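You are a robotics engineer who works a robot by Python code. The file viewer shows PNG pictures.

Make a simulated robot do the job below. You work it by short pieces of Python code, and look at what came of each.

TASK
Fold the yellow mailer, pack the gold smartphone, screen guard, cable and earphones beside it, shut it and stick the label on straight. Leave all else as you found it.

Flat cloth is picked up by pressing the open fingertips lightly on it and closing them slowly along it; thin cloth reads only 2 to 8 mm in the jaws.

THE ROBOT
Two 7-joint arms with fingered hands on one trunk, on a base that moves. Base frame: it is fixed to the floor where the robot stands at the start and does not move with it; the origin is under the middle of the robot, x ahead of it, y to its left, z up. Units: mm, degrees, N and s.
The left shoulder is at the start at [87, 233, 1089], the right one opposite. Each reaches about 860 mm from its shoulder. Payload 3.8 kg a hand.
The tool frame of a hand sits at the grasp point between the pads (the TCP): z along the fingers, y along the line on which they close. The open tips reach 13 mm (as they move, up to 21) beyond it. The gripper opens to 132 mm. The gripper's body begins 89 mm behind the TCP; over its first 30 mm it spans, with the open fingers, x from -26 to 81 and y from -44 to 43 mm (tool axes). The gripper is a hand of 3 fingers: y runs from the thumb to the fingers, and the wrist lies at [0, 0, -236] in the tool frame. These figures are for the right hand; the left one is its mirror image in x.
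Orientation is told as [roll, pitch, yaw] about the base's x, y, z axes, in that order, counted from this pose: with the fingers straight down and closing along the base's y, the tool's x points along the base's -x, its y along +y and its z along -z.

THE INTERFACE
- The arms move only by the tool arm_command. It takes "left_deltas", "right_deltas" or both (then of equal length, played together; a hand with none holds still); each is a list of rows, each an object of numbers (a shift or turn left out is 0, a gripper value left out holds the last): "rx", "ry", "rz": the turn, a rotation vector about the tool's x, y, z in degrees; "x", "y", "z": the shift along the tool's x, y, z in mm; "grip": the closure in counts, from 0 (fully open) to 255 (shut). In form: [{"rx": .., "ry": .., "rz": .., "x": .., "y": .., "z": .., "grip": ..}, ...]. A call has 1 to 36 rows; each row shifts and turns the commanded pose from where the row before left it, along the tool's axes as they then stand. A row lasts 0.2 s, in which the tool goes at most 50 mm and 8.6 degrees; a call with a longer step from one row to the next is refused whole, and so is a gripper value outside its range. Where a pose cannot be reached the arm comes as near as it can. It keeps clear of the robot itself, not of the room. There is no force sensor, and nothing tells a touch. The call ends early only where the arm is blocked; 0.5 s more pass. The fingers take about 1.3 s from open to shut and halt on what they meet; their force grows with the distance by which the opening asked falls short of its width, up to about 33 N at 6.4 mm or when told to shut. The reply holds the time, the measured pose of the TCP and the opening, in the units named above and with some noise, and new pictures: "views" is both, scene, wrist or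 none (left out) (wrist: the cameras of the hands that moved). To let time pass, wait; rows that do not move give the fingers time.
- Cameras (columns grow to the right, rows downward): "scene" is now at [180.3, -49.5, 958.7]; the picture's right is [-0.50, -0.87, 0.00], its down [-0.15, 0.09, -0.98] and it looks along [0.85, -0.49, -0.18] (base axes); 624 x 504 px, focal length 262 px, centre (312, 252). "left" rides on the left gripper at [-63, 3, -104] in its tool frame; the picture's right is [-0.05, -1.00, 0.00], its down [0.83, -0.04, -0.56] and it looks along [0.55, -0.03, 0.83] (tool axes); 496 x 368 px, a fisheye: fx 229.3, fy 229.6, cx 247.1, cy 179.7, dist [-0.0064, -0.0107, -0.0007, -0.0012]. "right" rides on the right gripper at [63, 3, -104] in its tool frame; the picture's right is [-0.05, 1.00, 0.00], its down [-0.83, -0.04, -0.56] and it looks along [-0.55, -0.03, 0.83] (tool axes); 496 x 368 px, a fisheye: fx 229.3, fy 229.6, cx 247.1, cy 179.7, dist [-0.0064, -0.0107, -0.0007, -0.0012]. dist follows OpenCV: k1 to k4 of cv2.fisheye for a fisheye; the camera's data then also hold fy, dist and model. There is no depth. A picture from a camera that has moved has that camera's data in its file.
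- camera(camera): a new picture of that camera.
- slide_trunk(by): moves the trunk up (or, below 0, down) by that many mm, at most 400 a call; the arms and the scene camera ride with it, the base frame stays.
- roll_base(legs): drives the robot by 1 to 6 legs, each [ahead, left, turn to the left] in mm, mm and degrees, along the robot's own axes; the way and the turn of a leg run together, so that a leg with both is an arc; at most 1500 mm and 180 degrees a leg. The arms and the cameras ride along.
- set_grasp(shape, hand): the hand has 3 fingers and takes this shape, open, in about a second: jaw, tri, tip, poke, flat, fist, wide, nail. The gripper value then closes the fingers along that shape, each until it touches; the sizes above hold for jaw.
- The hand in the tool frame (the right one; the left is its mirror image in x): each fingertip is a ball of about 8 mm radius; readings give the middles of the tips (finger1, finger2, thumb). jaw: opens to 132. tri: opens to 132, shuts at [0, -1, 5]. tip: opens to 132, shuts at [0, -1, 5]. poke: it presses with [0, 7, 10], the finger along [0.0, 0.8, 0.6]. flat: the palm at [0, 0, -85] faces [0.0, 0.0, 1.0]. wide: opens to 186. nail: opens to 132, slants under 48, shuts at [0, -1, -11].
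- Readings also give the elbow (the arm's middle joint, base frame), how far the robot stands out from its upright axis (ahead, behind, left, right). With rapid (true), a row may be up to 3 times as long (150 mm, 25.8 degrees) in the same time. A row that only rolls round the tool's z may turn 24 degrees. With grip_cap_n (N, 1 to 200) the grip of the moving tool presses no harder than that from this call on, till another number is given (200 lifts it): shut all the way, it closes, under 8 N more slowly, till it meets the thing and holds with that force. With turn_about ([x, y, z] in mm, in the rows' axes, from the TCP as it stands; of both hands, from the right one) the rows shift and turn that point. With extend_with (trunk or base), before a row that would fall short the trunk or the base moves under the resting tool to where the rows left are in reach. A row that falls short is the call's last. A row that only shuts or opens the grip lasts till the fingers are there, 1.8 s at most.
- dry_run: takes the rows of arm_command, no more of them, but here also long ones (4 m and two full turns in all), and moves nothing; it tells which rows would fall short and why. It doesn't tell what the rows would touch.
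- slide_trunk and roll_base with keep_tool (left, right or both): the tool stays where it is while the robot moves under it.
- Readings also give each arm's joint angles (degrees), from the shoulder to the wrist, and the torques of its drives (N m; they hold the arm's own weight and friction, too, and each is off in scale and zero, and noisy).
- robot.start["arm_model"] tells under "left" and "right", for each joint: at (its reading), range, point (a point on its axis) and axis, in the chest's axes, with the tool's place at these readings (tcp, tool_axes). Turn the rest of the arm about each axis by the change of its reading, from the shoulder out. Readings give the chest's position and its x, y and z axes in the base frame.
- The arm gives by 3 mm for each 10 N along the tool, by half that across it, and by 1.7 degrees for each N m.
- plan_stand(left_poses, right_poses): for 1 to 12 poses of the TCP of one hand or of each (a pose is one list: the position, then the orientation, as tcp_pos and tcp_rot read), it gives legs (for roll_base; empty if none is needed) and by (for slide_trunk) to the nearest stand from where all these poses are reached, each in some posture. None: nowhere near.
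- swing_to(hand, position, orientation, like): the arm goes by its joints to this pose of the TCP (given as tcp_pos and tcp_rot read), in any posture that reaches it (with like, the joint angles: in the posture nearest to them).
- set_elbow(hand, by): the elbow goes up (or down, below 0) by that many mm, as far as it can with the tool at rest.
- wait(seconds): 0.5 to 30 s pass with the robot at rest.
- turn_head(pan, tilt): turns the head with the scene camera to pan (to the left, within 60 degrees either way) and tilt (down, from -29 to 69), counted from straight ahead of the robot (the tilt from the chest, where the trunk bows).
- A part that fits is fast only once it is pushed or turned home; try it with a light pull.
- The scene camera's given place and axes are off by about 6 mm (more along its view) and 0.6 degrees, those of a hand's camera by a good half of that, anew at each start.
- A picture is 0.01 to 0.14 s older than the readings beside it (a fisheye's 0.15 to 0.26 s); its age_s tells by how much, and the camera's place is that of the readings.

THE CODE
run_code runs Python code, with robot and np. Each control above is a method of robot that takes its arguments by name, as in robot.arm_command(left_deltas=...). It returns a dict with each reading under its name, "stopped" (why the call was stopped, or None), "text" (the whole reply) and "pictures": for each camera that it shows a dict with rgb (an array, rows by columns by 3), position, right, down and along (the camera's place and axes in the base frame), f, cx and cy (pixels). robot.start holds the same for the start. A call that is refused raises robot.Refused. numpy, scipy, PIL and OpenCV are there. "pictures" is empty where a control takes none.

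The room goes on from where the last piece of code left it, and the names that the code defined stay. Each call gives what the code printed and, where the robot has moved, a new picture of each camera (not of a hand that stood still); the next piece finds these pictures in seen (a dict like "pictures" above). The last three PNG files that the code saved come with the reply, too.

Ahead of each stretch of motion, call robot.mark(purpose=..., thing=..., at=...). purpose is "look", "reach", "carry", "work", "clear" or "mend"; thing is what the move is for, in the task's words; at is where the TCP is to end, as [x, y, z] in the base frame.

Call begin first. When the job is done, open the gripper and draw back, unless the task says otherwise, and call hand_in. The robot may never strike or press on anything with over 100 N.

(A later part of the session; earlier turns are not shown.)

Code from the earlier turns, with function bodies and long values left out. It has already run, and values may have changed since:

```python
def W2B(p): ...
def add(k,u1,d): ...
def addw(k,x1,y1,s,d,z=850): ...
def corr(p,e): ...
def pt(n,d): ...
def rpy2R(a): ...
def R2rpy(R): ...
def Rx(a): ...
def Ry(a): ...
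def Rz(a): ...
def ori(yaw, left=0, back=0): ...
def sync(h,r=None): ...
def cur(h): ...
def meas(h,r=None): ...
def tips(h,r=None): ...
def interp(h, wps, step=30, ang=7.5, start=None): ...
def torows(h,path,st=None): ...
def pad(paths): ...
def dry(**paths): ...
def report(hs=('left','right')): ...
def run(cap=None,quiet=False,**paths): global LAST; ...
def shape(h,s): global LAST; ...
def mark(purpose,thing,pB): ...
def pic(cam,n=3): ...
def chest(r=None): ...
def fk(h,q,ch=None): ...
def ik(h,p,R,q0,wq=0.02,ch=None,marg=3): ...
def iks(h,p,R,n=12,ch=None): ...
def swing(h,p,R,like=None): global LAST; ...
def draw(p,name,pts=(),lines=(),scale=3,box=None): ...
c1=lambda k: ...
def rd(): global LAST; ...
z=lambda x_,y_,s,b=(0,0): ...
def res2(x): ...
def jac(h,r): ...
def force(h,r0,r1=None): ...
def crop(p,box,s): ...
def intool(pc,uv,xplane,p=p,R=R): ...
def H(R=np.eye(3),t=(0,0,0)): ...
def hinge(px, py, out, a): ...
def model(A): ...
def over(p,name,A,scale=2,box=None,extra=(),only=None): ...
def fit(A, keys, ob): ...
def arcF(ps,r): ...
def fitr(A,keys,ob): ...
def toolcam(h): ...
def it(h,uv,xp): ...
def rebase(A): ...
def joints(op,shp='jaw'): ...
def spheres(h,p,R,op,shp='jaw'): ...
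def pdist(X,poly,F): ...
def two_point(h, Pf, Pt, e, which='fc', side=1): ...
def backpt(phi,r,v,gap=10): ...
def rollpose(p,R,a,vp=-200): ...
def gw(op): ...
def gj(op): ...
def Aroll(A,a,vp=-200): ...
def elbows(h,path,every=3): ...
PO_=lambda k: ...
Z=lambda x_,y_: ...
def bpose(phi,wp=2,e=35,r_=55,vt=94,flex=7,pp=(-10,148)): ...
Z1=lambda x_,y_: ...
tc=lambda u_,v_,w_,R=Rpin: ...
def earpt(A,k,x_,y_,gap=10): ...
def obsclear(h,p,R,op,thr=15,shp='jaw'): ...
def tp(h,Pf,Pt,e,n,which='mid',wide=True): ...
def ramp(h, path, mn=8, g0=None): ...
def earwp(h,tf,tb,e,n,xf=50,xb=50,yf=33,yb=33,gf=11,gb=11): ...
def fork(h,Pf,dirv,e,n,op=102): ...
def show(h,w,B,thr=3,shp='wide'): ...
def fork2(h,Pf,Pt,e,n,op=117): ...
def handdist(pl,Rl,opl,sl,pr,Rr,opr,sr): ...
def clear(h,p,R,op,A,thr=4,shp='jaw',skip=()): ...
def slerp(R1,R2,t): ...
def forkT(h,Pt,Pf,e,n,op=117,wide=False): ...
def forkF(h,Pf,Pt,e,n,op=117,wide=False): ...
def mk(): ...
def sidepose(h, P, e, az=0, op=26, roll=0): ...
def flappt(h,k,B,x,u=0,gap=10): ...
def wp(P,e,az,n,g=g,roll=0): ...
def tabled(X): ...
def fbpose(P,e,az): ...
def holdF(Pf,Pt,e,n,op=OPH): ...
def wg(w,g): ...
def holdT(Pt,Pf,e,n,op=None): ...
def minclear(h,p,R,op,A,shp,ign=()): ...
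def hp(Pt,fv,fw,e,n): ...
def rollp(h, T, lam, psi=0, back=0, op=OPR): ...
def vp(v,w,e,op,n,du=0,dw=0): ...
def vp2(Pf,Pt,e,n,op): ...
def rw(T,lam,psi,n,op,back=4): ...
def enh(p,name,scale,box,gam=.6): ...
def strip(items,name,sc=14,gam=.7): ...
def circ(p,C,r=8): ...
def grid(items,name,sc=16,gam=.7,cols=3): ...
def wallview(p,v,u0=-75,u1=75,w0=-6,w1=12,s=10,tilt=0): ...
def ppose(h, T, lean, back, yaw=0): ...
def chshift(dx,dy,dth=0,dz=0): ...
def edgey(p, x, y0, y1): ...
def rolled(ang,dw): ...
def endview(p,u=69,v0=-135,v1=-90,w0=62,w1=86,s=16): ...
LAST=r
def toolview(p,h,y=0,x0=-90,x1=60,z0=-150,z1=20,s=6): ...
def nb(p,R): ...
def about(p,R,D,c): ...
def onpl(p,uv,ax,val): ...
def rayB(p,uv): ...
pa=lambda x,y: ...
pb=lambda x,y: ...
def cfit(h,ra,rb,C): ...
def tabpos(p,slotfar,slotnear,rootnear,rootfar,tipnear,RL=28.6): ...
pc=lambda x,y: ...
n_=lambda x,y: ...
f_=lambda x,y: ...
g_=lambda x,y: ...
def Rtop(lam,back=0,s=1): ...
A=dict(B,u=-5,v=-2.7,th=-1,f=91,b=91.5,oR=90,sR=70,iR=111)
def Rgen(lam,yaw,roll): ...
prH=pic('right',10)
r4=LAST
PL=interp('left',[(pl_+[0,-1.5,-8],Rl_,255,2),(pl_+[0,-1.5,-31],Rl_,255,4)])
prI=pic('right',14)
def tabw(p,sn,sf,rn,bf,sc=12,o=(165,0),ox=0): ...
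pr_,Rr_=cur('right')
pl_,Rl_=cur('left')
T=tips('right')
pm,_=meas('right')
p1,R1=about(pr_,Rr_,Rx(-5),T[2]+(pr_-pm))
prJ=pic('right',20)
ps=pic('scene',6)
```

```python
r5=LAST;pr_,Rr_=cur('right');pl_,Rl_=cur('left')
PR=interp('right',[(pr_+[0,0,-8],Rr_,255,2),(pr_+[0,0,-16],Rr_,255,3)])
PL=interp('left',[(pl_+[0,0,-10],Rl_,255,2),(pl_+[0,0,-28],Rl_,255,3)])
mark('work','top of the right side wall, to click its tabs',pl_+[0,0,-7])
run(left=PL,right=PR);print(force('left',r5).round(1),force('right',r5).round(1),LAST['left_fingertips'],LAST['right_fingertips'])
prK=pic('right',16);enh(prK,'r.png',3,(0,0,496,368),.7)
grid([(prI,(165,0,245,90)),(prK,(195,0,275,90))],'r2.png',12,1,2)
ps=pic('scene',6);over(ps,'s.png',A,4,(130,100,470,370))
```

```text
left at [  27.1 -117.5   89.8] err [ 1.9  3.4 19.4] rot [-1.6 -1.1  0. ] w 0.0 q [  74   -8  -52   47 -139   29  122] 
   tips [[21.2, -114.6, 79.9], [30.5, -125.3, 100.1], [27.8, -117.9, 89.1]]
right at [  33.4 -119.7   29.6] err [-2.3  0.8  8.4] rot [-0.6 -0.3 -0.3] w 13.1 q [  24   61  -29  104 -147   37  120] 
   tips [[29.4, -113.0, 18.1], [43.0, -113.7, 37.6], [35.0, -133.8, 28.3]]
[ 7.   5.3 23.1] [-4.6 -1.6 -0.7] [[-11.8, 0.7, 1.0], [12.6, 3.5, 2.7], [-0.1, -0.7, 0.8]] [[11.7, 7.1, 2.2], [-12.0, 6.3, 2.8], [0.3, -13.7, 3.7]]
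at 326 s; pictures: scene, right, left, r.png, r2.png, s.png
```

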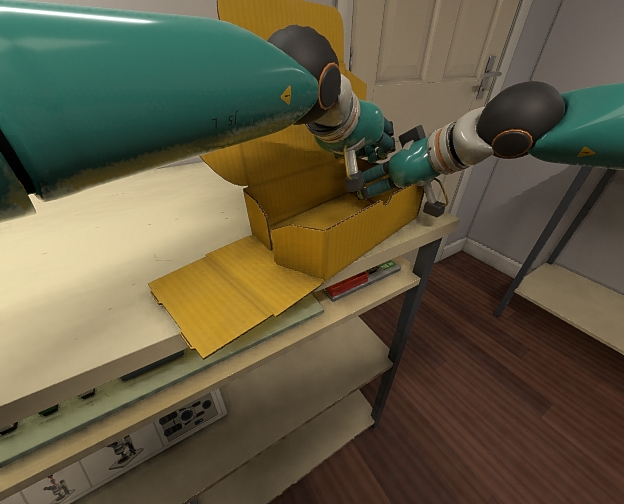

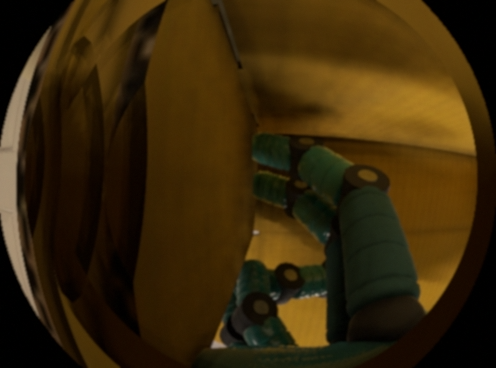

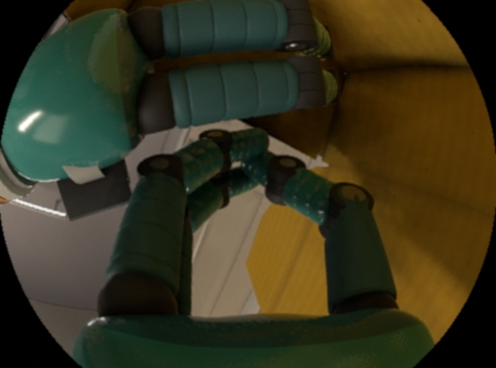

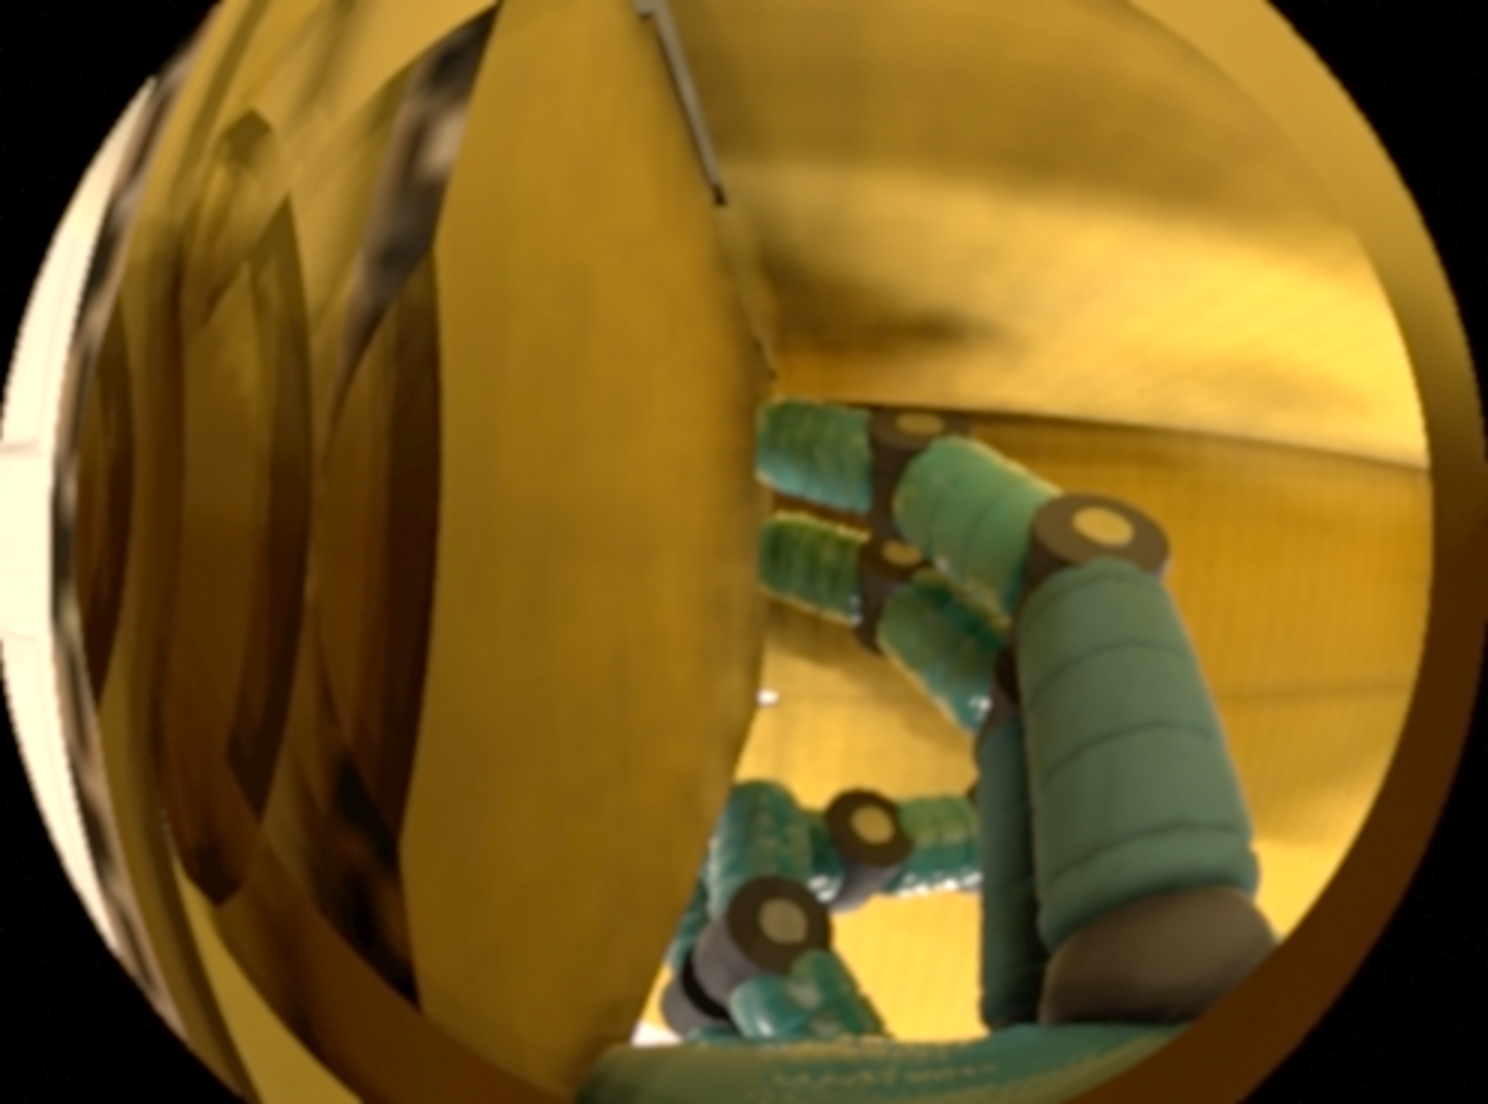

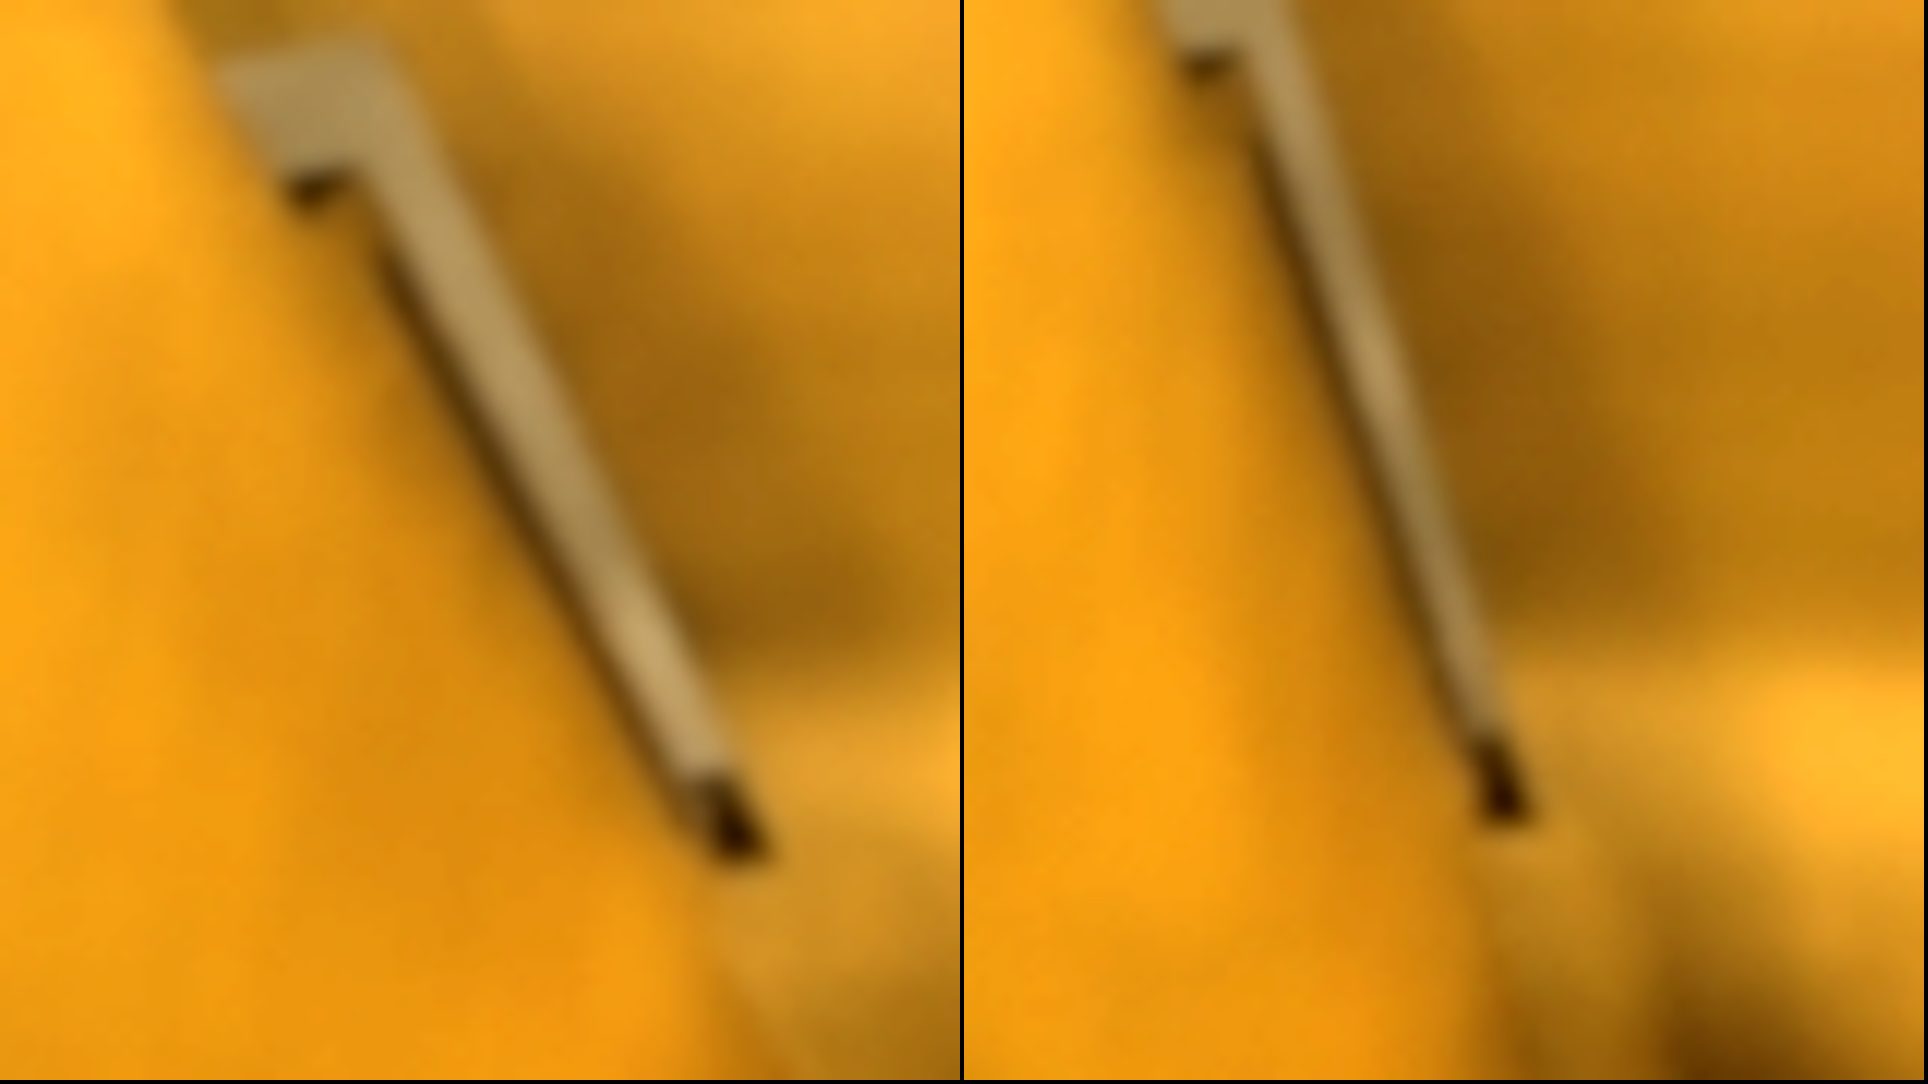

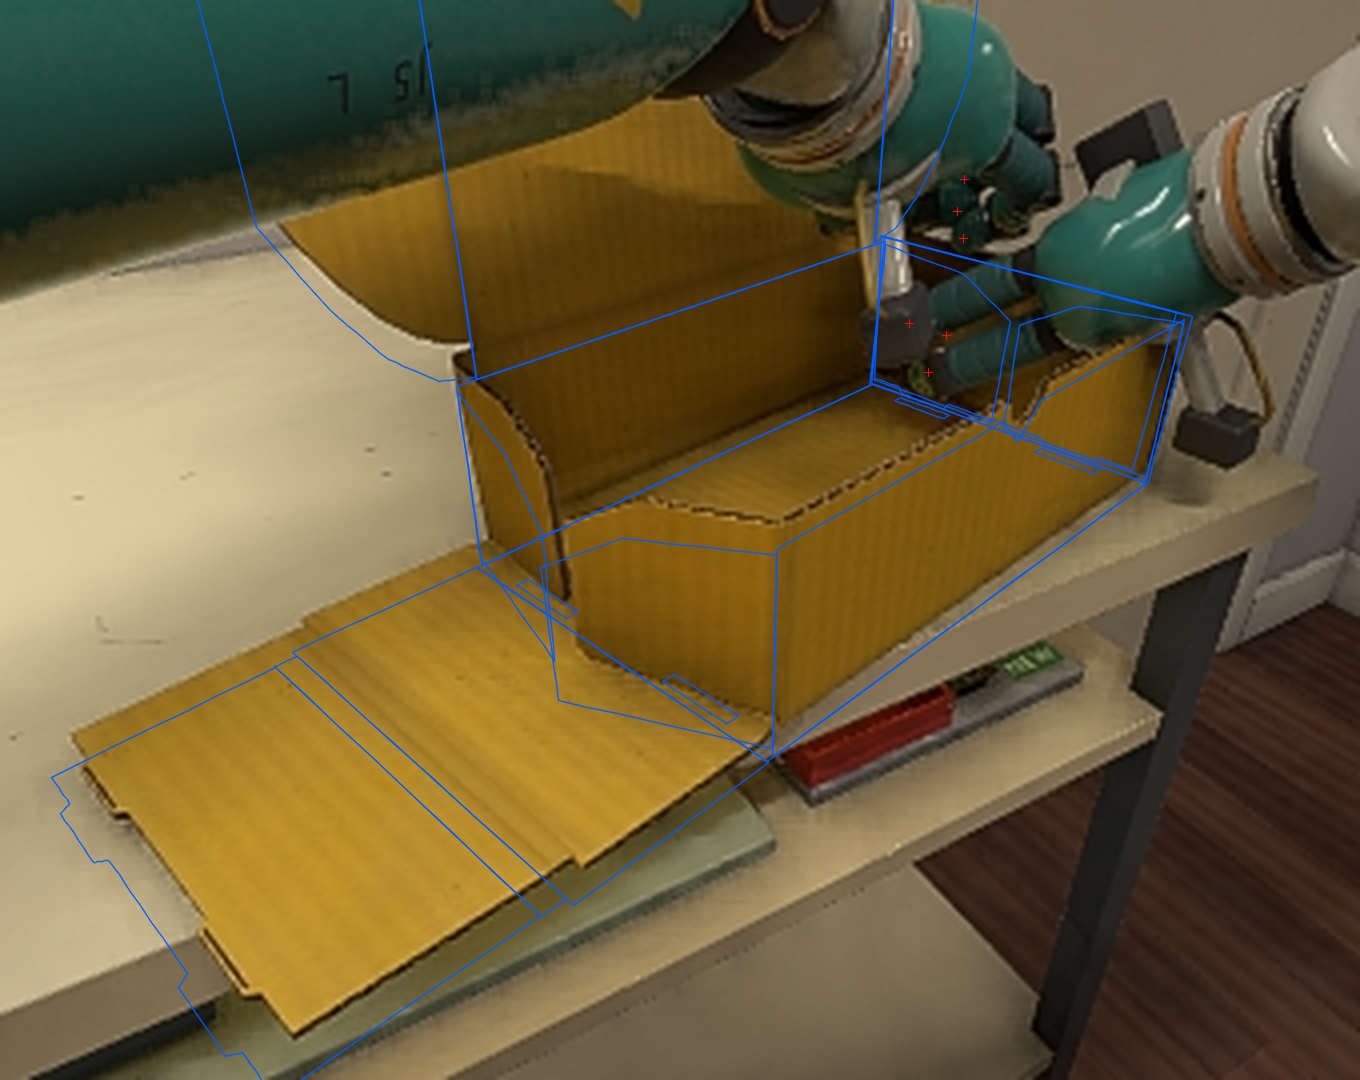

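```python
pr_,Rr_=cur('right');pl_,Rl_=cur('left')
PR=[(pr_+[2,0,2],Rr_,255),(pr_+[2,0,4],Rr_,gj(20)),(pr_+[2,0,4],Rr_,gj(28)),(pr_+[2,0,4],Rr_,gj(28)),(pr_+[2,0,4],Rr_,gj(28))]
PL=[(pl_+[1,1,-2],Rl_,255),(pl_+[1,2,-3],Rl_,255)]
run(left=PL,right=PR);print(force('left',r5).round(1),force('right',r5).round(1),LAST['left_fingertips'],LAST['right_fingertips'])
prL=pic('right',16);enh(prL,'r.png',3,(0,0,496,368),.7)
grid([(prK,(195,0,275,90)),(prL,(195,0,275,90))],'r2.png',12,1,2)
ps=pic('scene',6);over(ps,'s.png',A,4,(130,100,470,370))
```

```text
left at [  33.6 -114.9   86.5] err [ 7.4  4.  19.1] rot [-2.4 -0.9  0.4] w 0.0 q [  73   -8  -52   46 -138   28  122] 
   tips [[21.6, -118.5, 78.2], [33.6, -125.7, 97.3], [41.9, -115.8, 82.1]]
right at [  37.8 -116.2   36.6] err [ 0.   4.2 11.4] rot [-0.6 -2.2  0.6] w 27.4 q [  24   61  -28  105 -148   35  120] 
   tips [[38.5, -95.6, 22.4], [48.9, -95.5, 42.9], [39.1, -140.1, 36.2]]
[15.8  4.8 28.9] [-4.6  3.  12.5] [[-11.3, 8.8, 4.6], [12.3, 7.8, 4.6], [0.6, -8.3, 4.3]] [[11.3, 21.6, 5.8], [-11.6, 21.1, 3.9], [0.0, -23.6, 3.9]]
at 327 s; pictures: scene, right, left, r.png, r2.png, s.png
```

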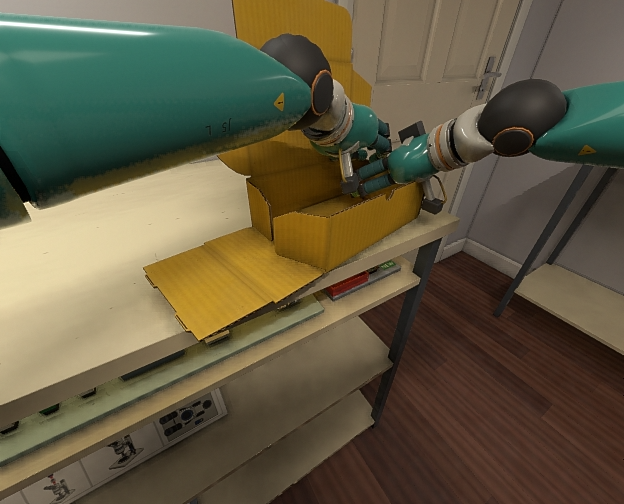

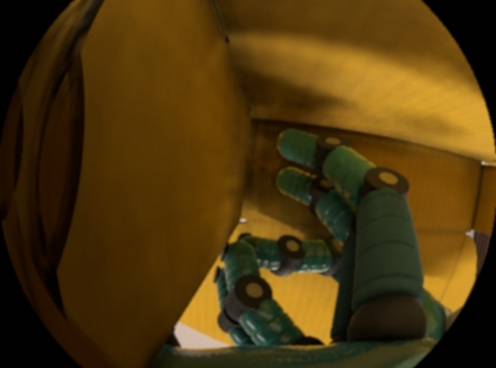

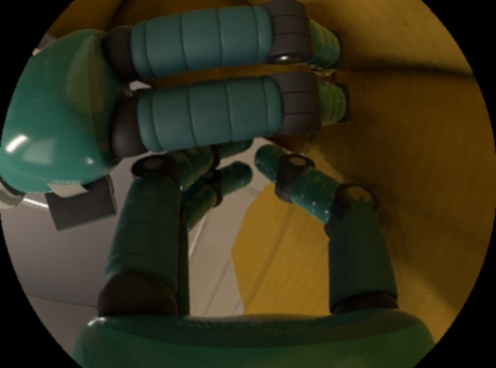

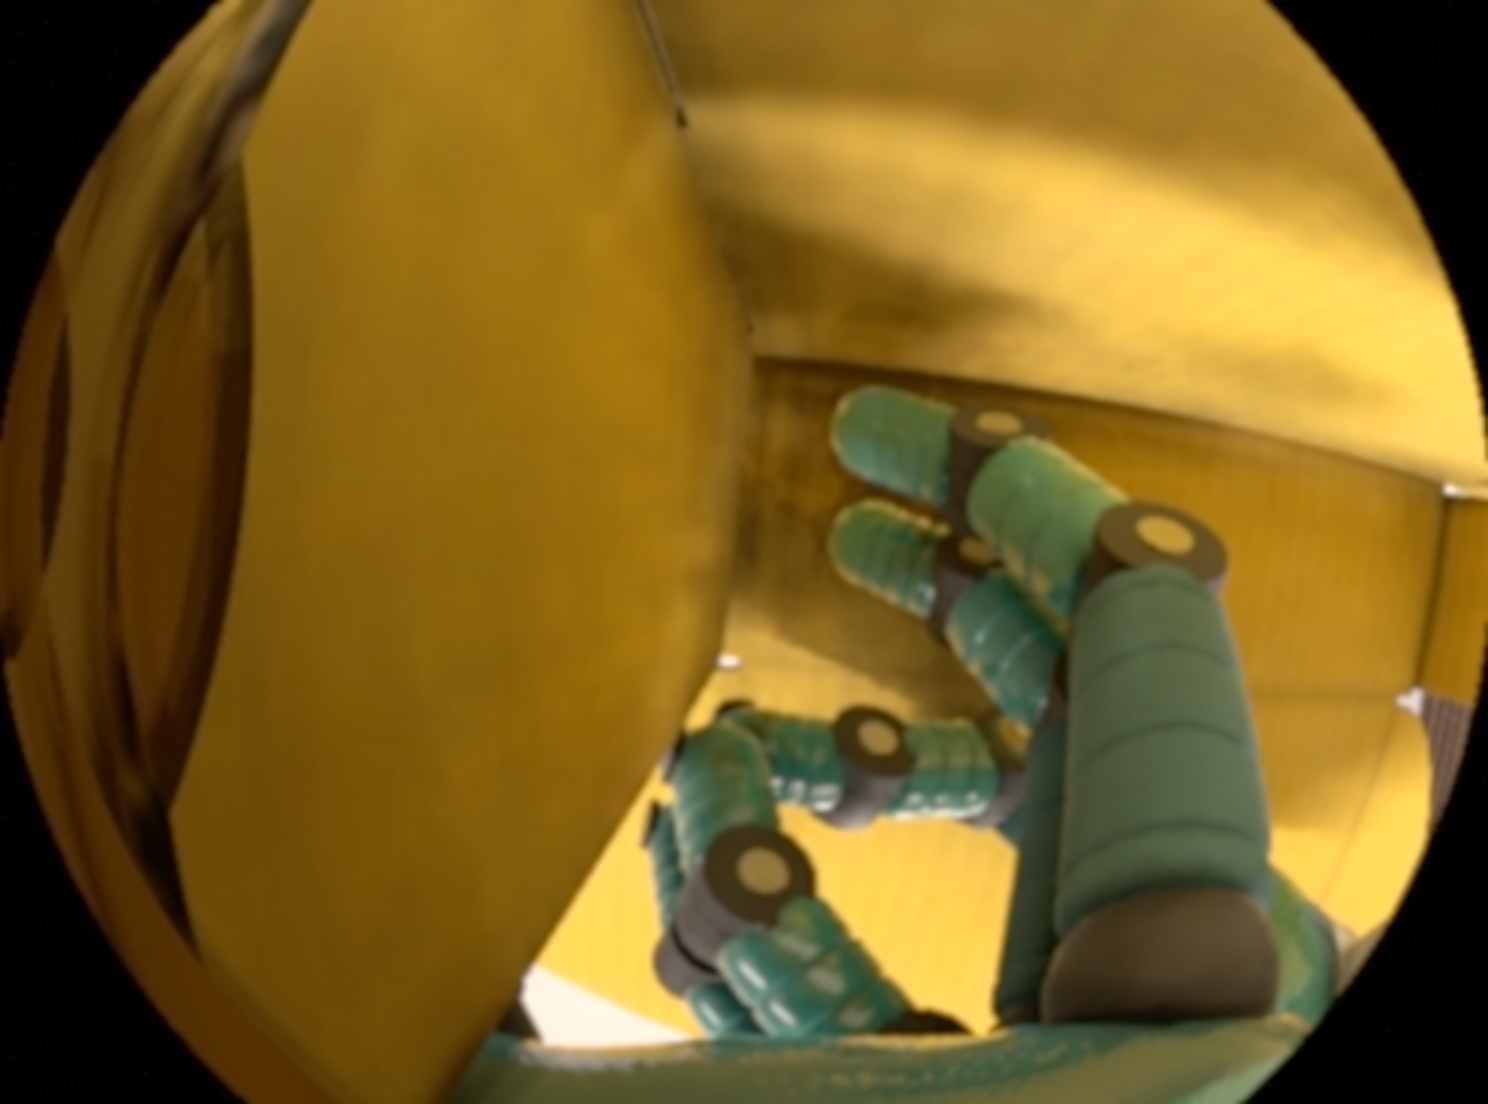

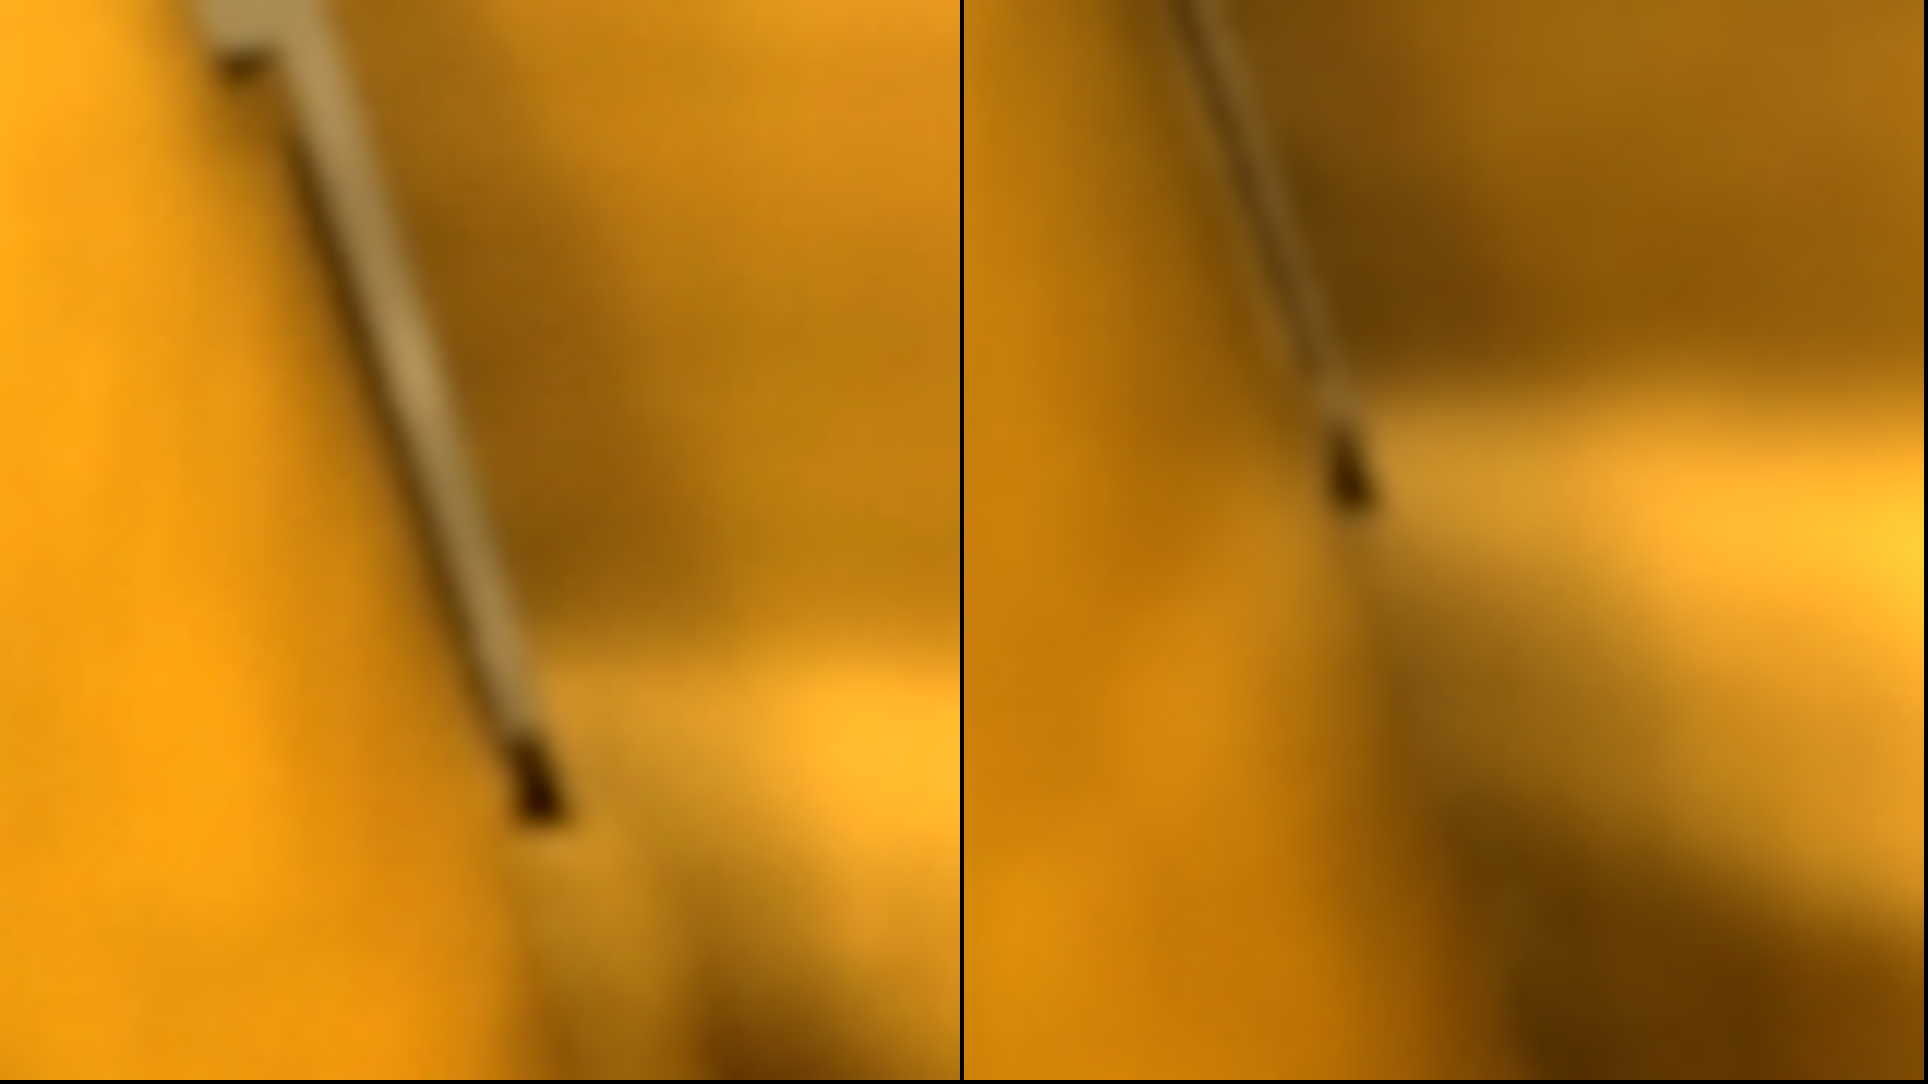

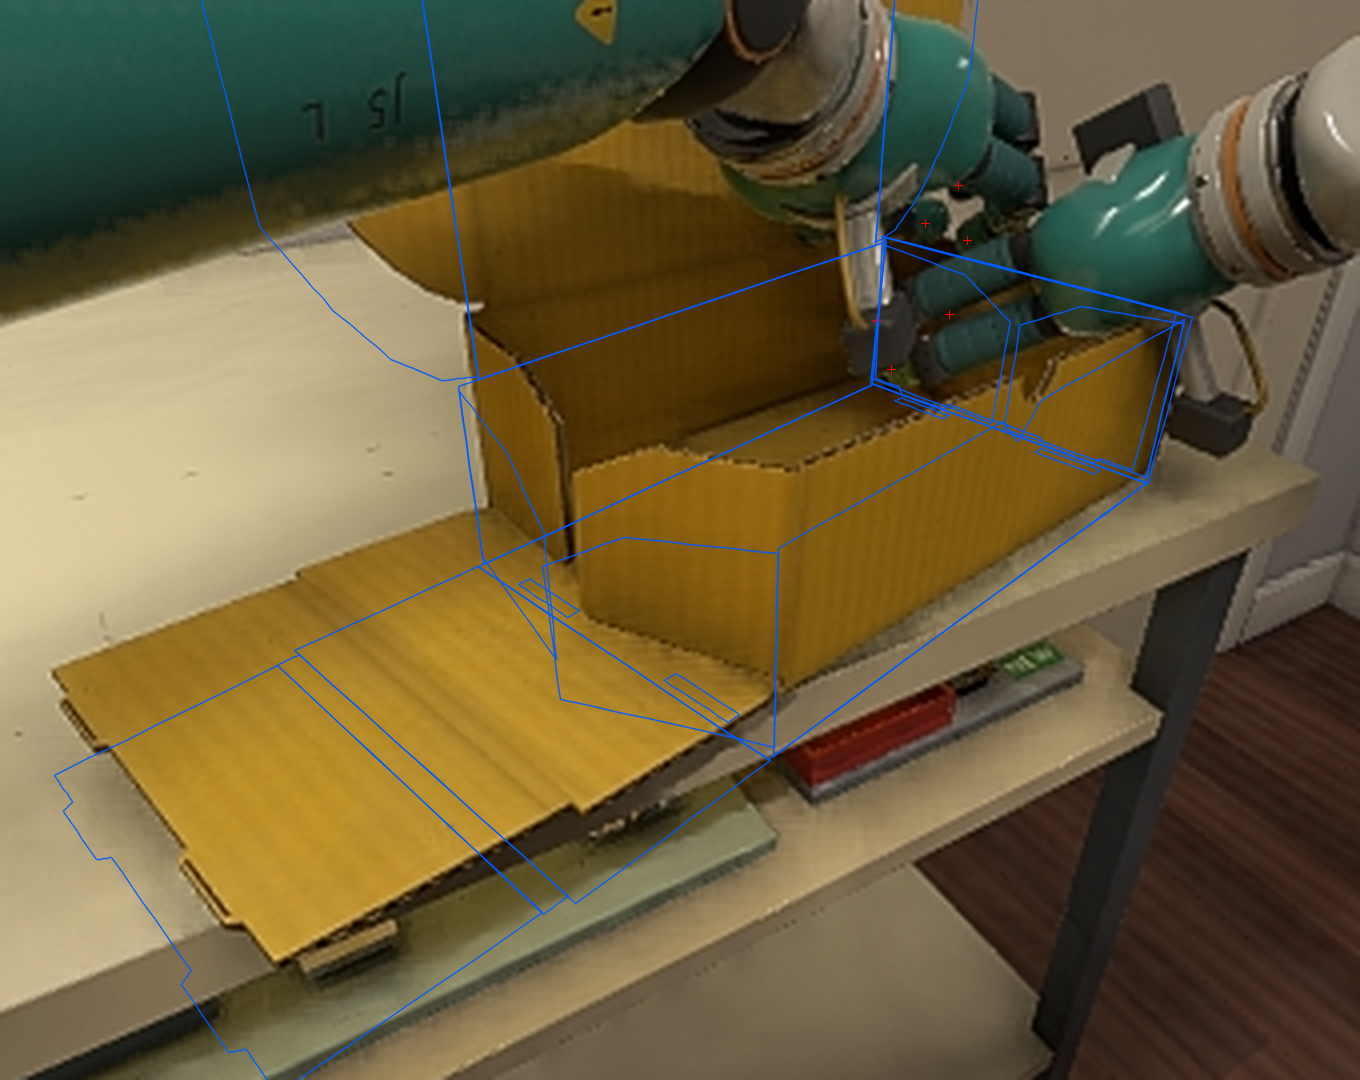

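```python
pr_,Rr_=cur('right');pl_,Rl_=cur('left');pm,Rm=meas('left')
PL=interp('left',[(pm+[-2,3,-6],Rl_,255,2),(pm+[-5,8,4],Rl_,255,2),(pm+[-8,20,22],Rl_,255,2)])
PR=interp('right',[(pr_+[0,2,8],Rr_,gj(28),4)])
mark('clear','yellow mailer: right wall',pm+[-8,20,22])
run(left=PL,right=PR)
prM=pic('right',12);enh(prM,'r.png',3,(0,0,496,368),.7)
ps=pic('scene',6);over(ps,'s.png',A,4,(130,100,470,370))
```

```text
left at [ 24.4 -91.4 108.8] err [-1.3  3.5  0.3] rot [ 0.  -0.7  0.3] w 0.0 q [  71   -3  -51   61 -144   39  128] 
   tips [[12.2, -96.6, 99.4], [24.3, -102.7, 119.1], [32.6, -92.2, 104.4]]
right at [  39.7 -116.    49.4] err [ 2.   2.5 16.2] rot [-0.8 -2.6  0. ] w 27.9 q [  24   61  -27  106 -148   37  121] 
   tips [[40.7, -95.3, 35.2], [51.0, -95.3, 55.7], [40.6, -139.2, 49.8]]
at 329 s; pictures: scene, right, left, r.png, s.png
```

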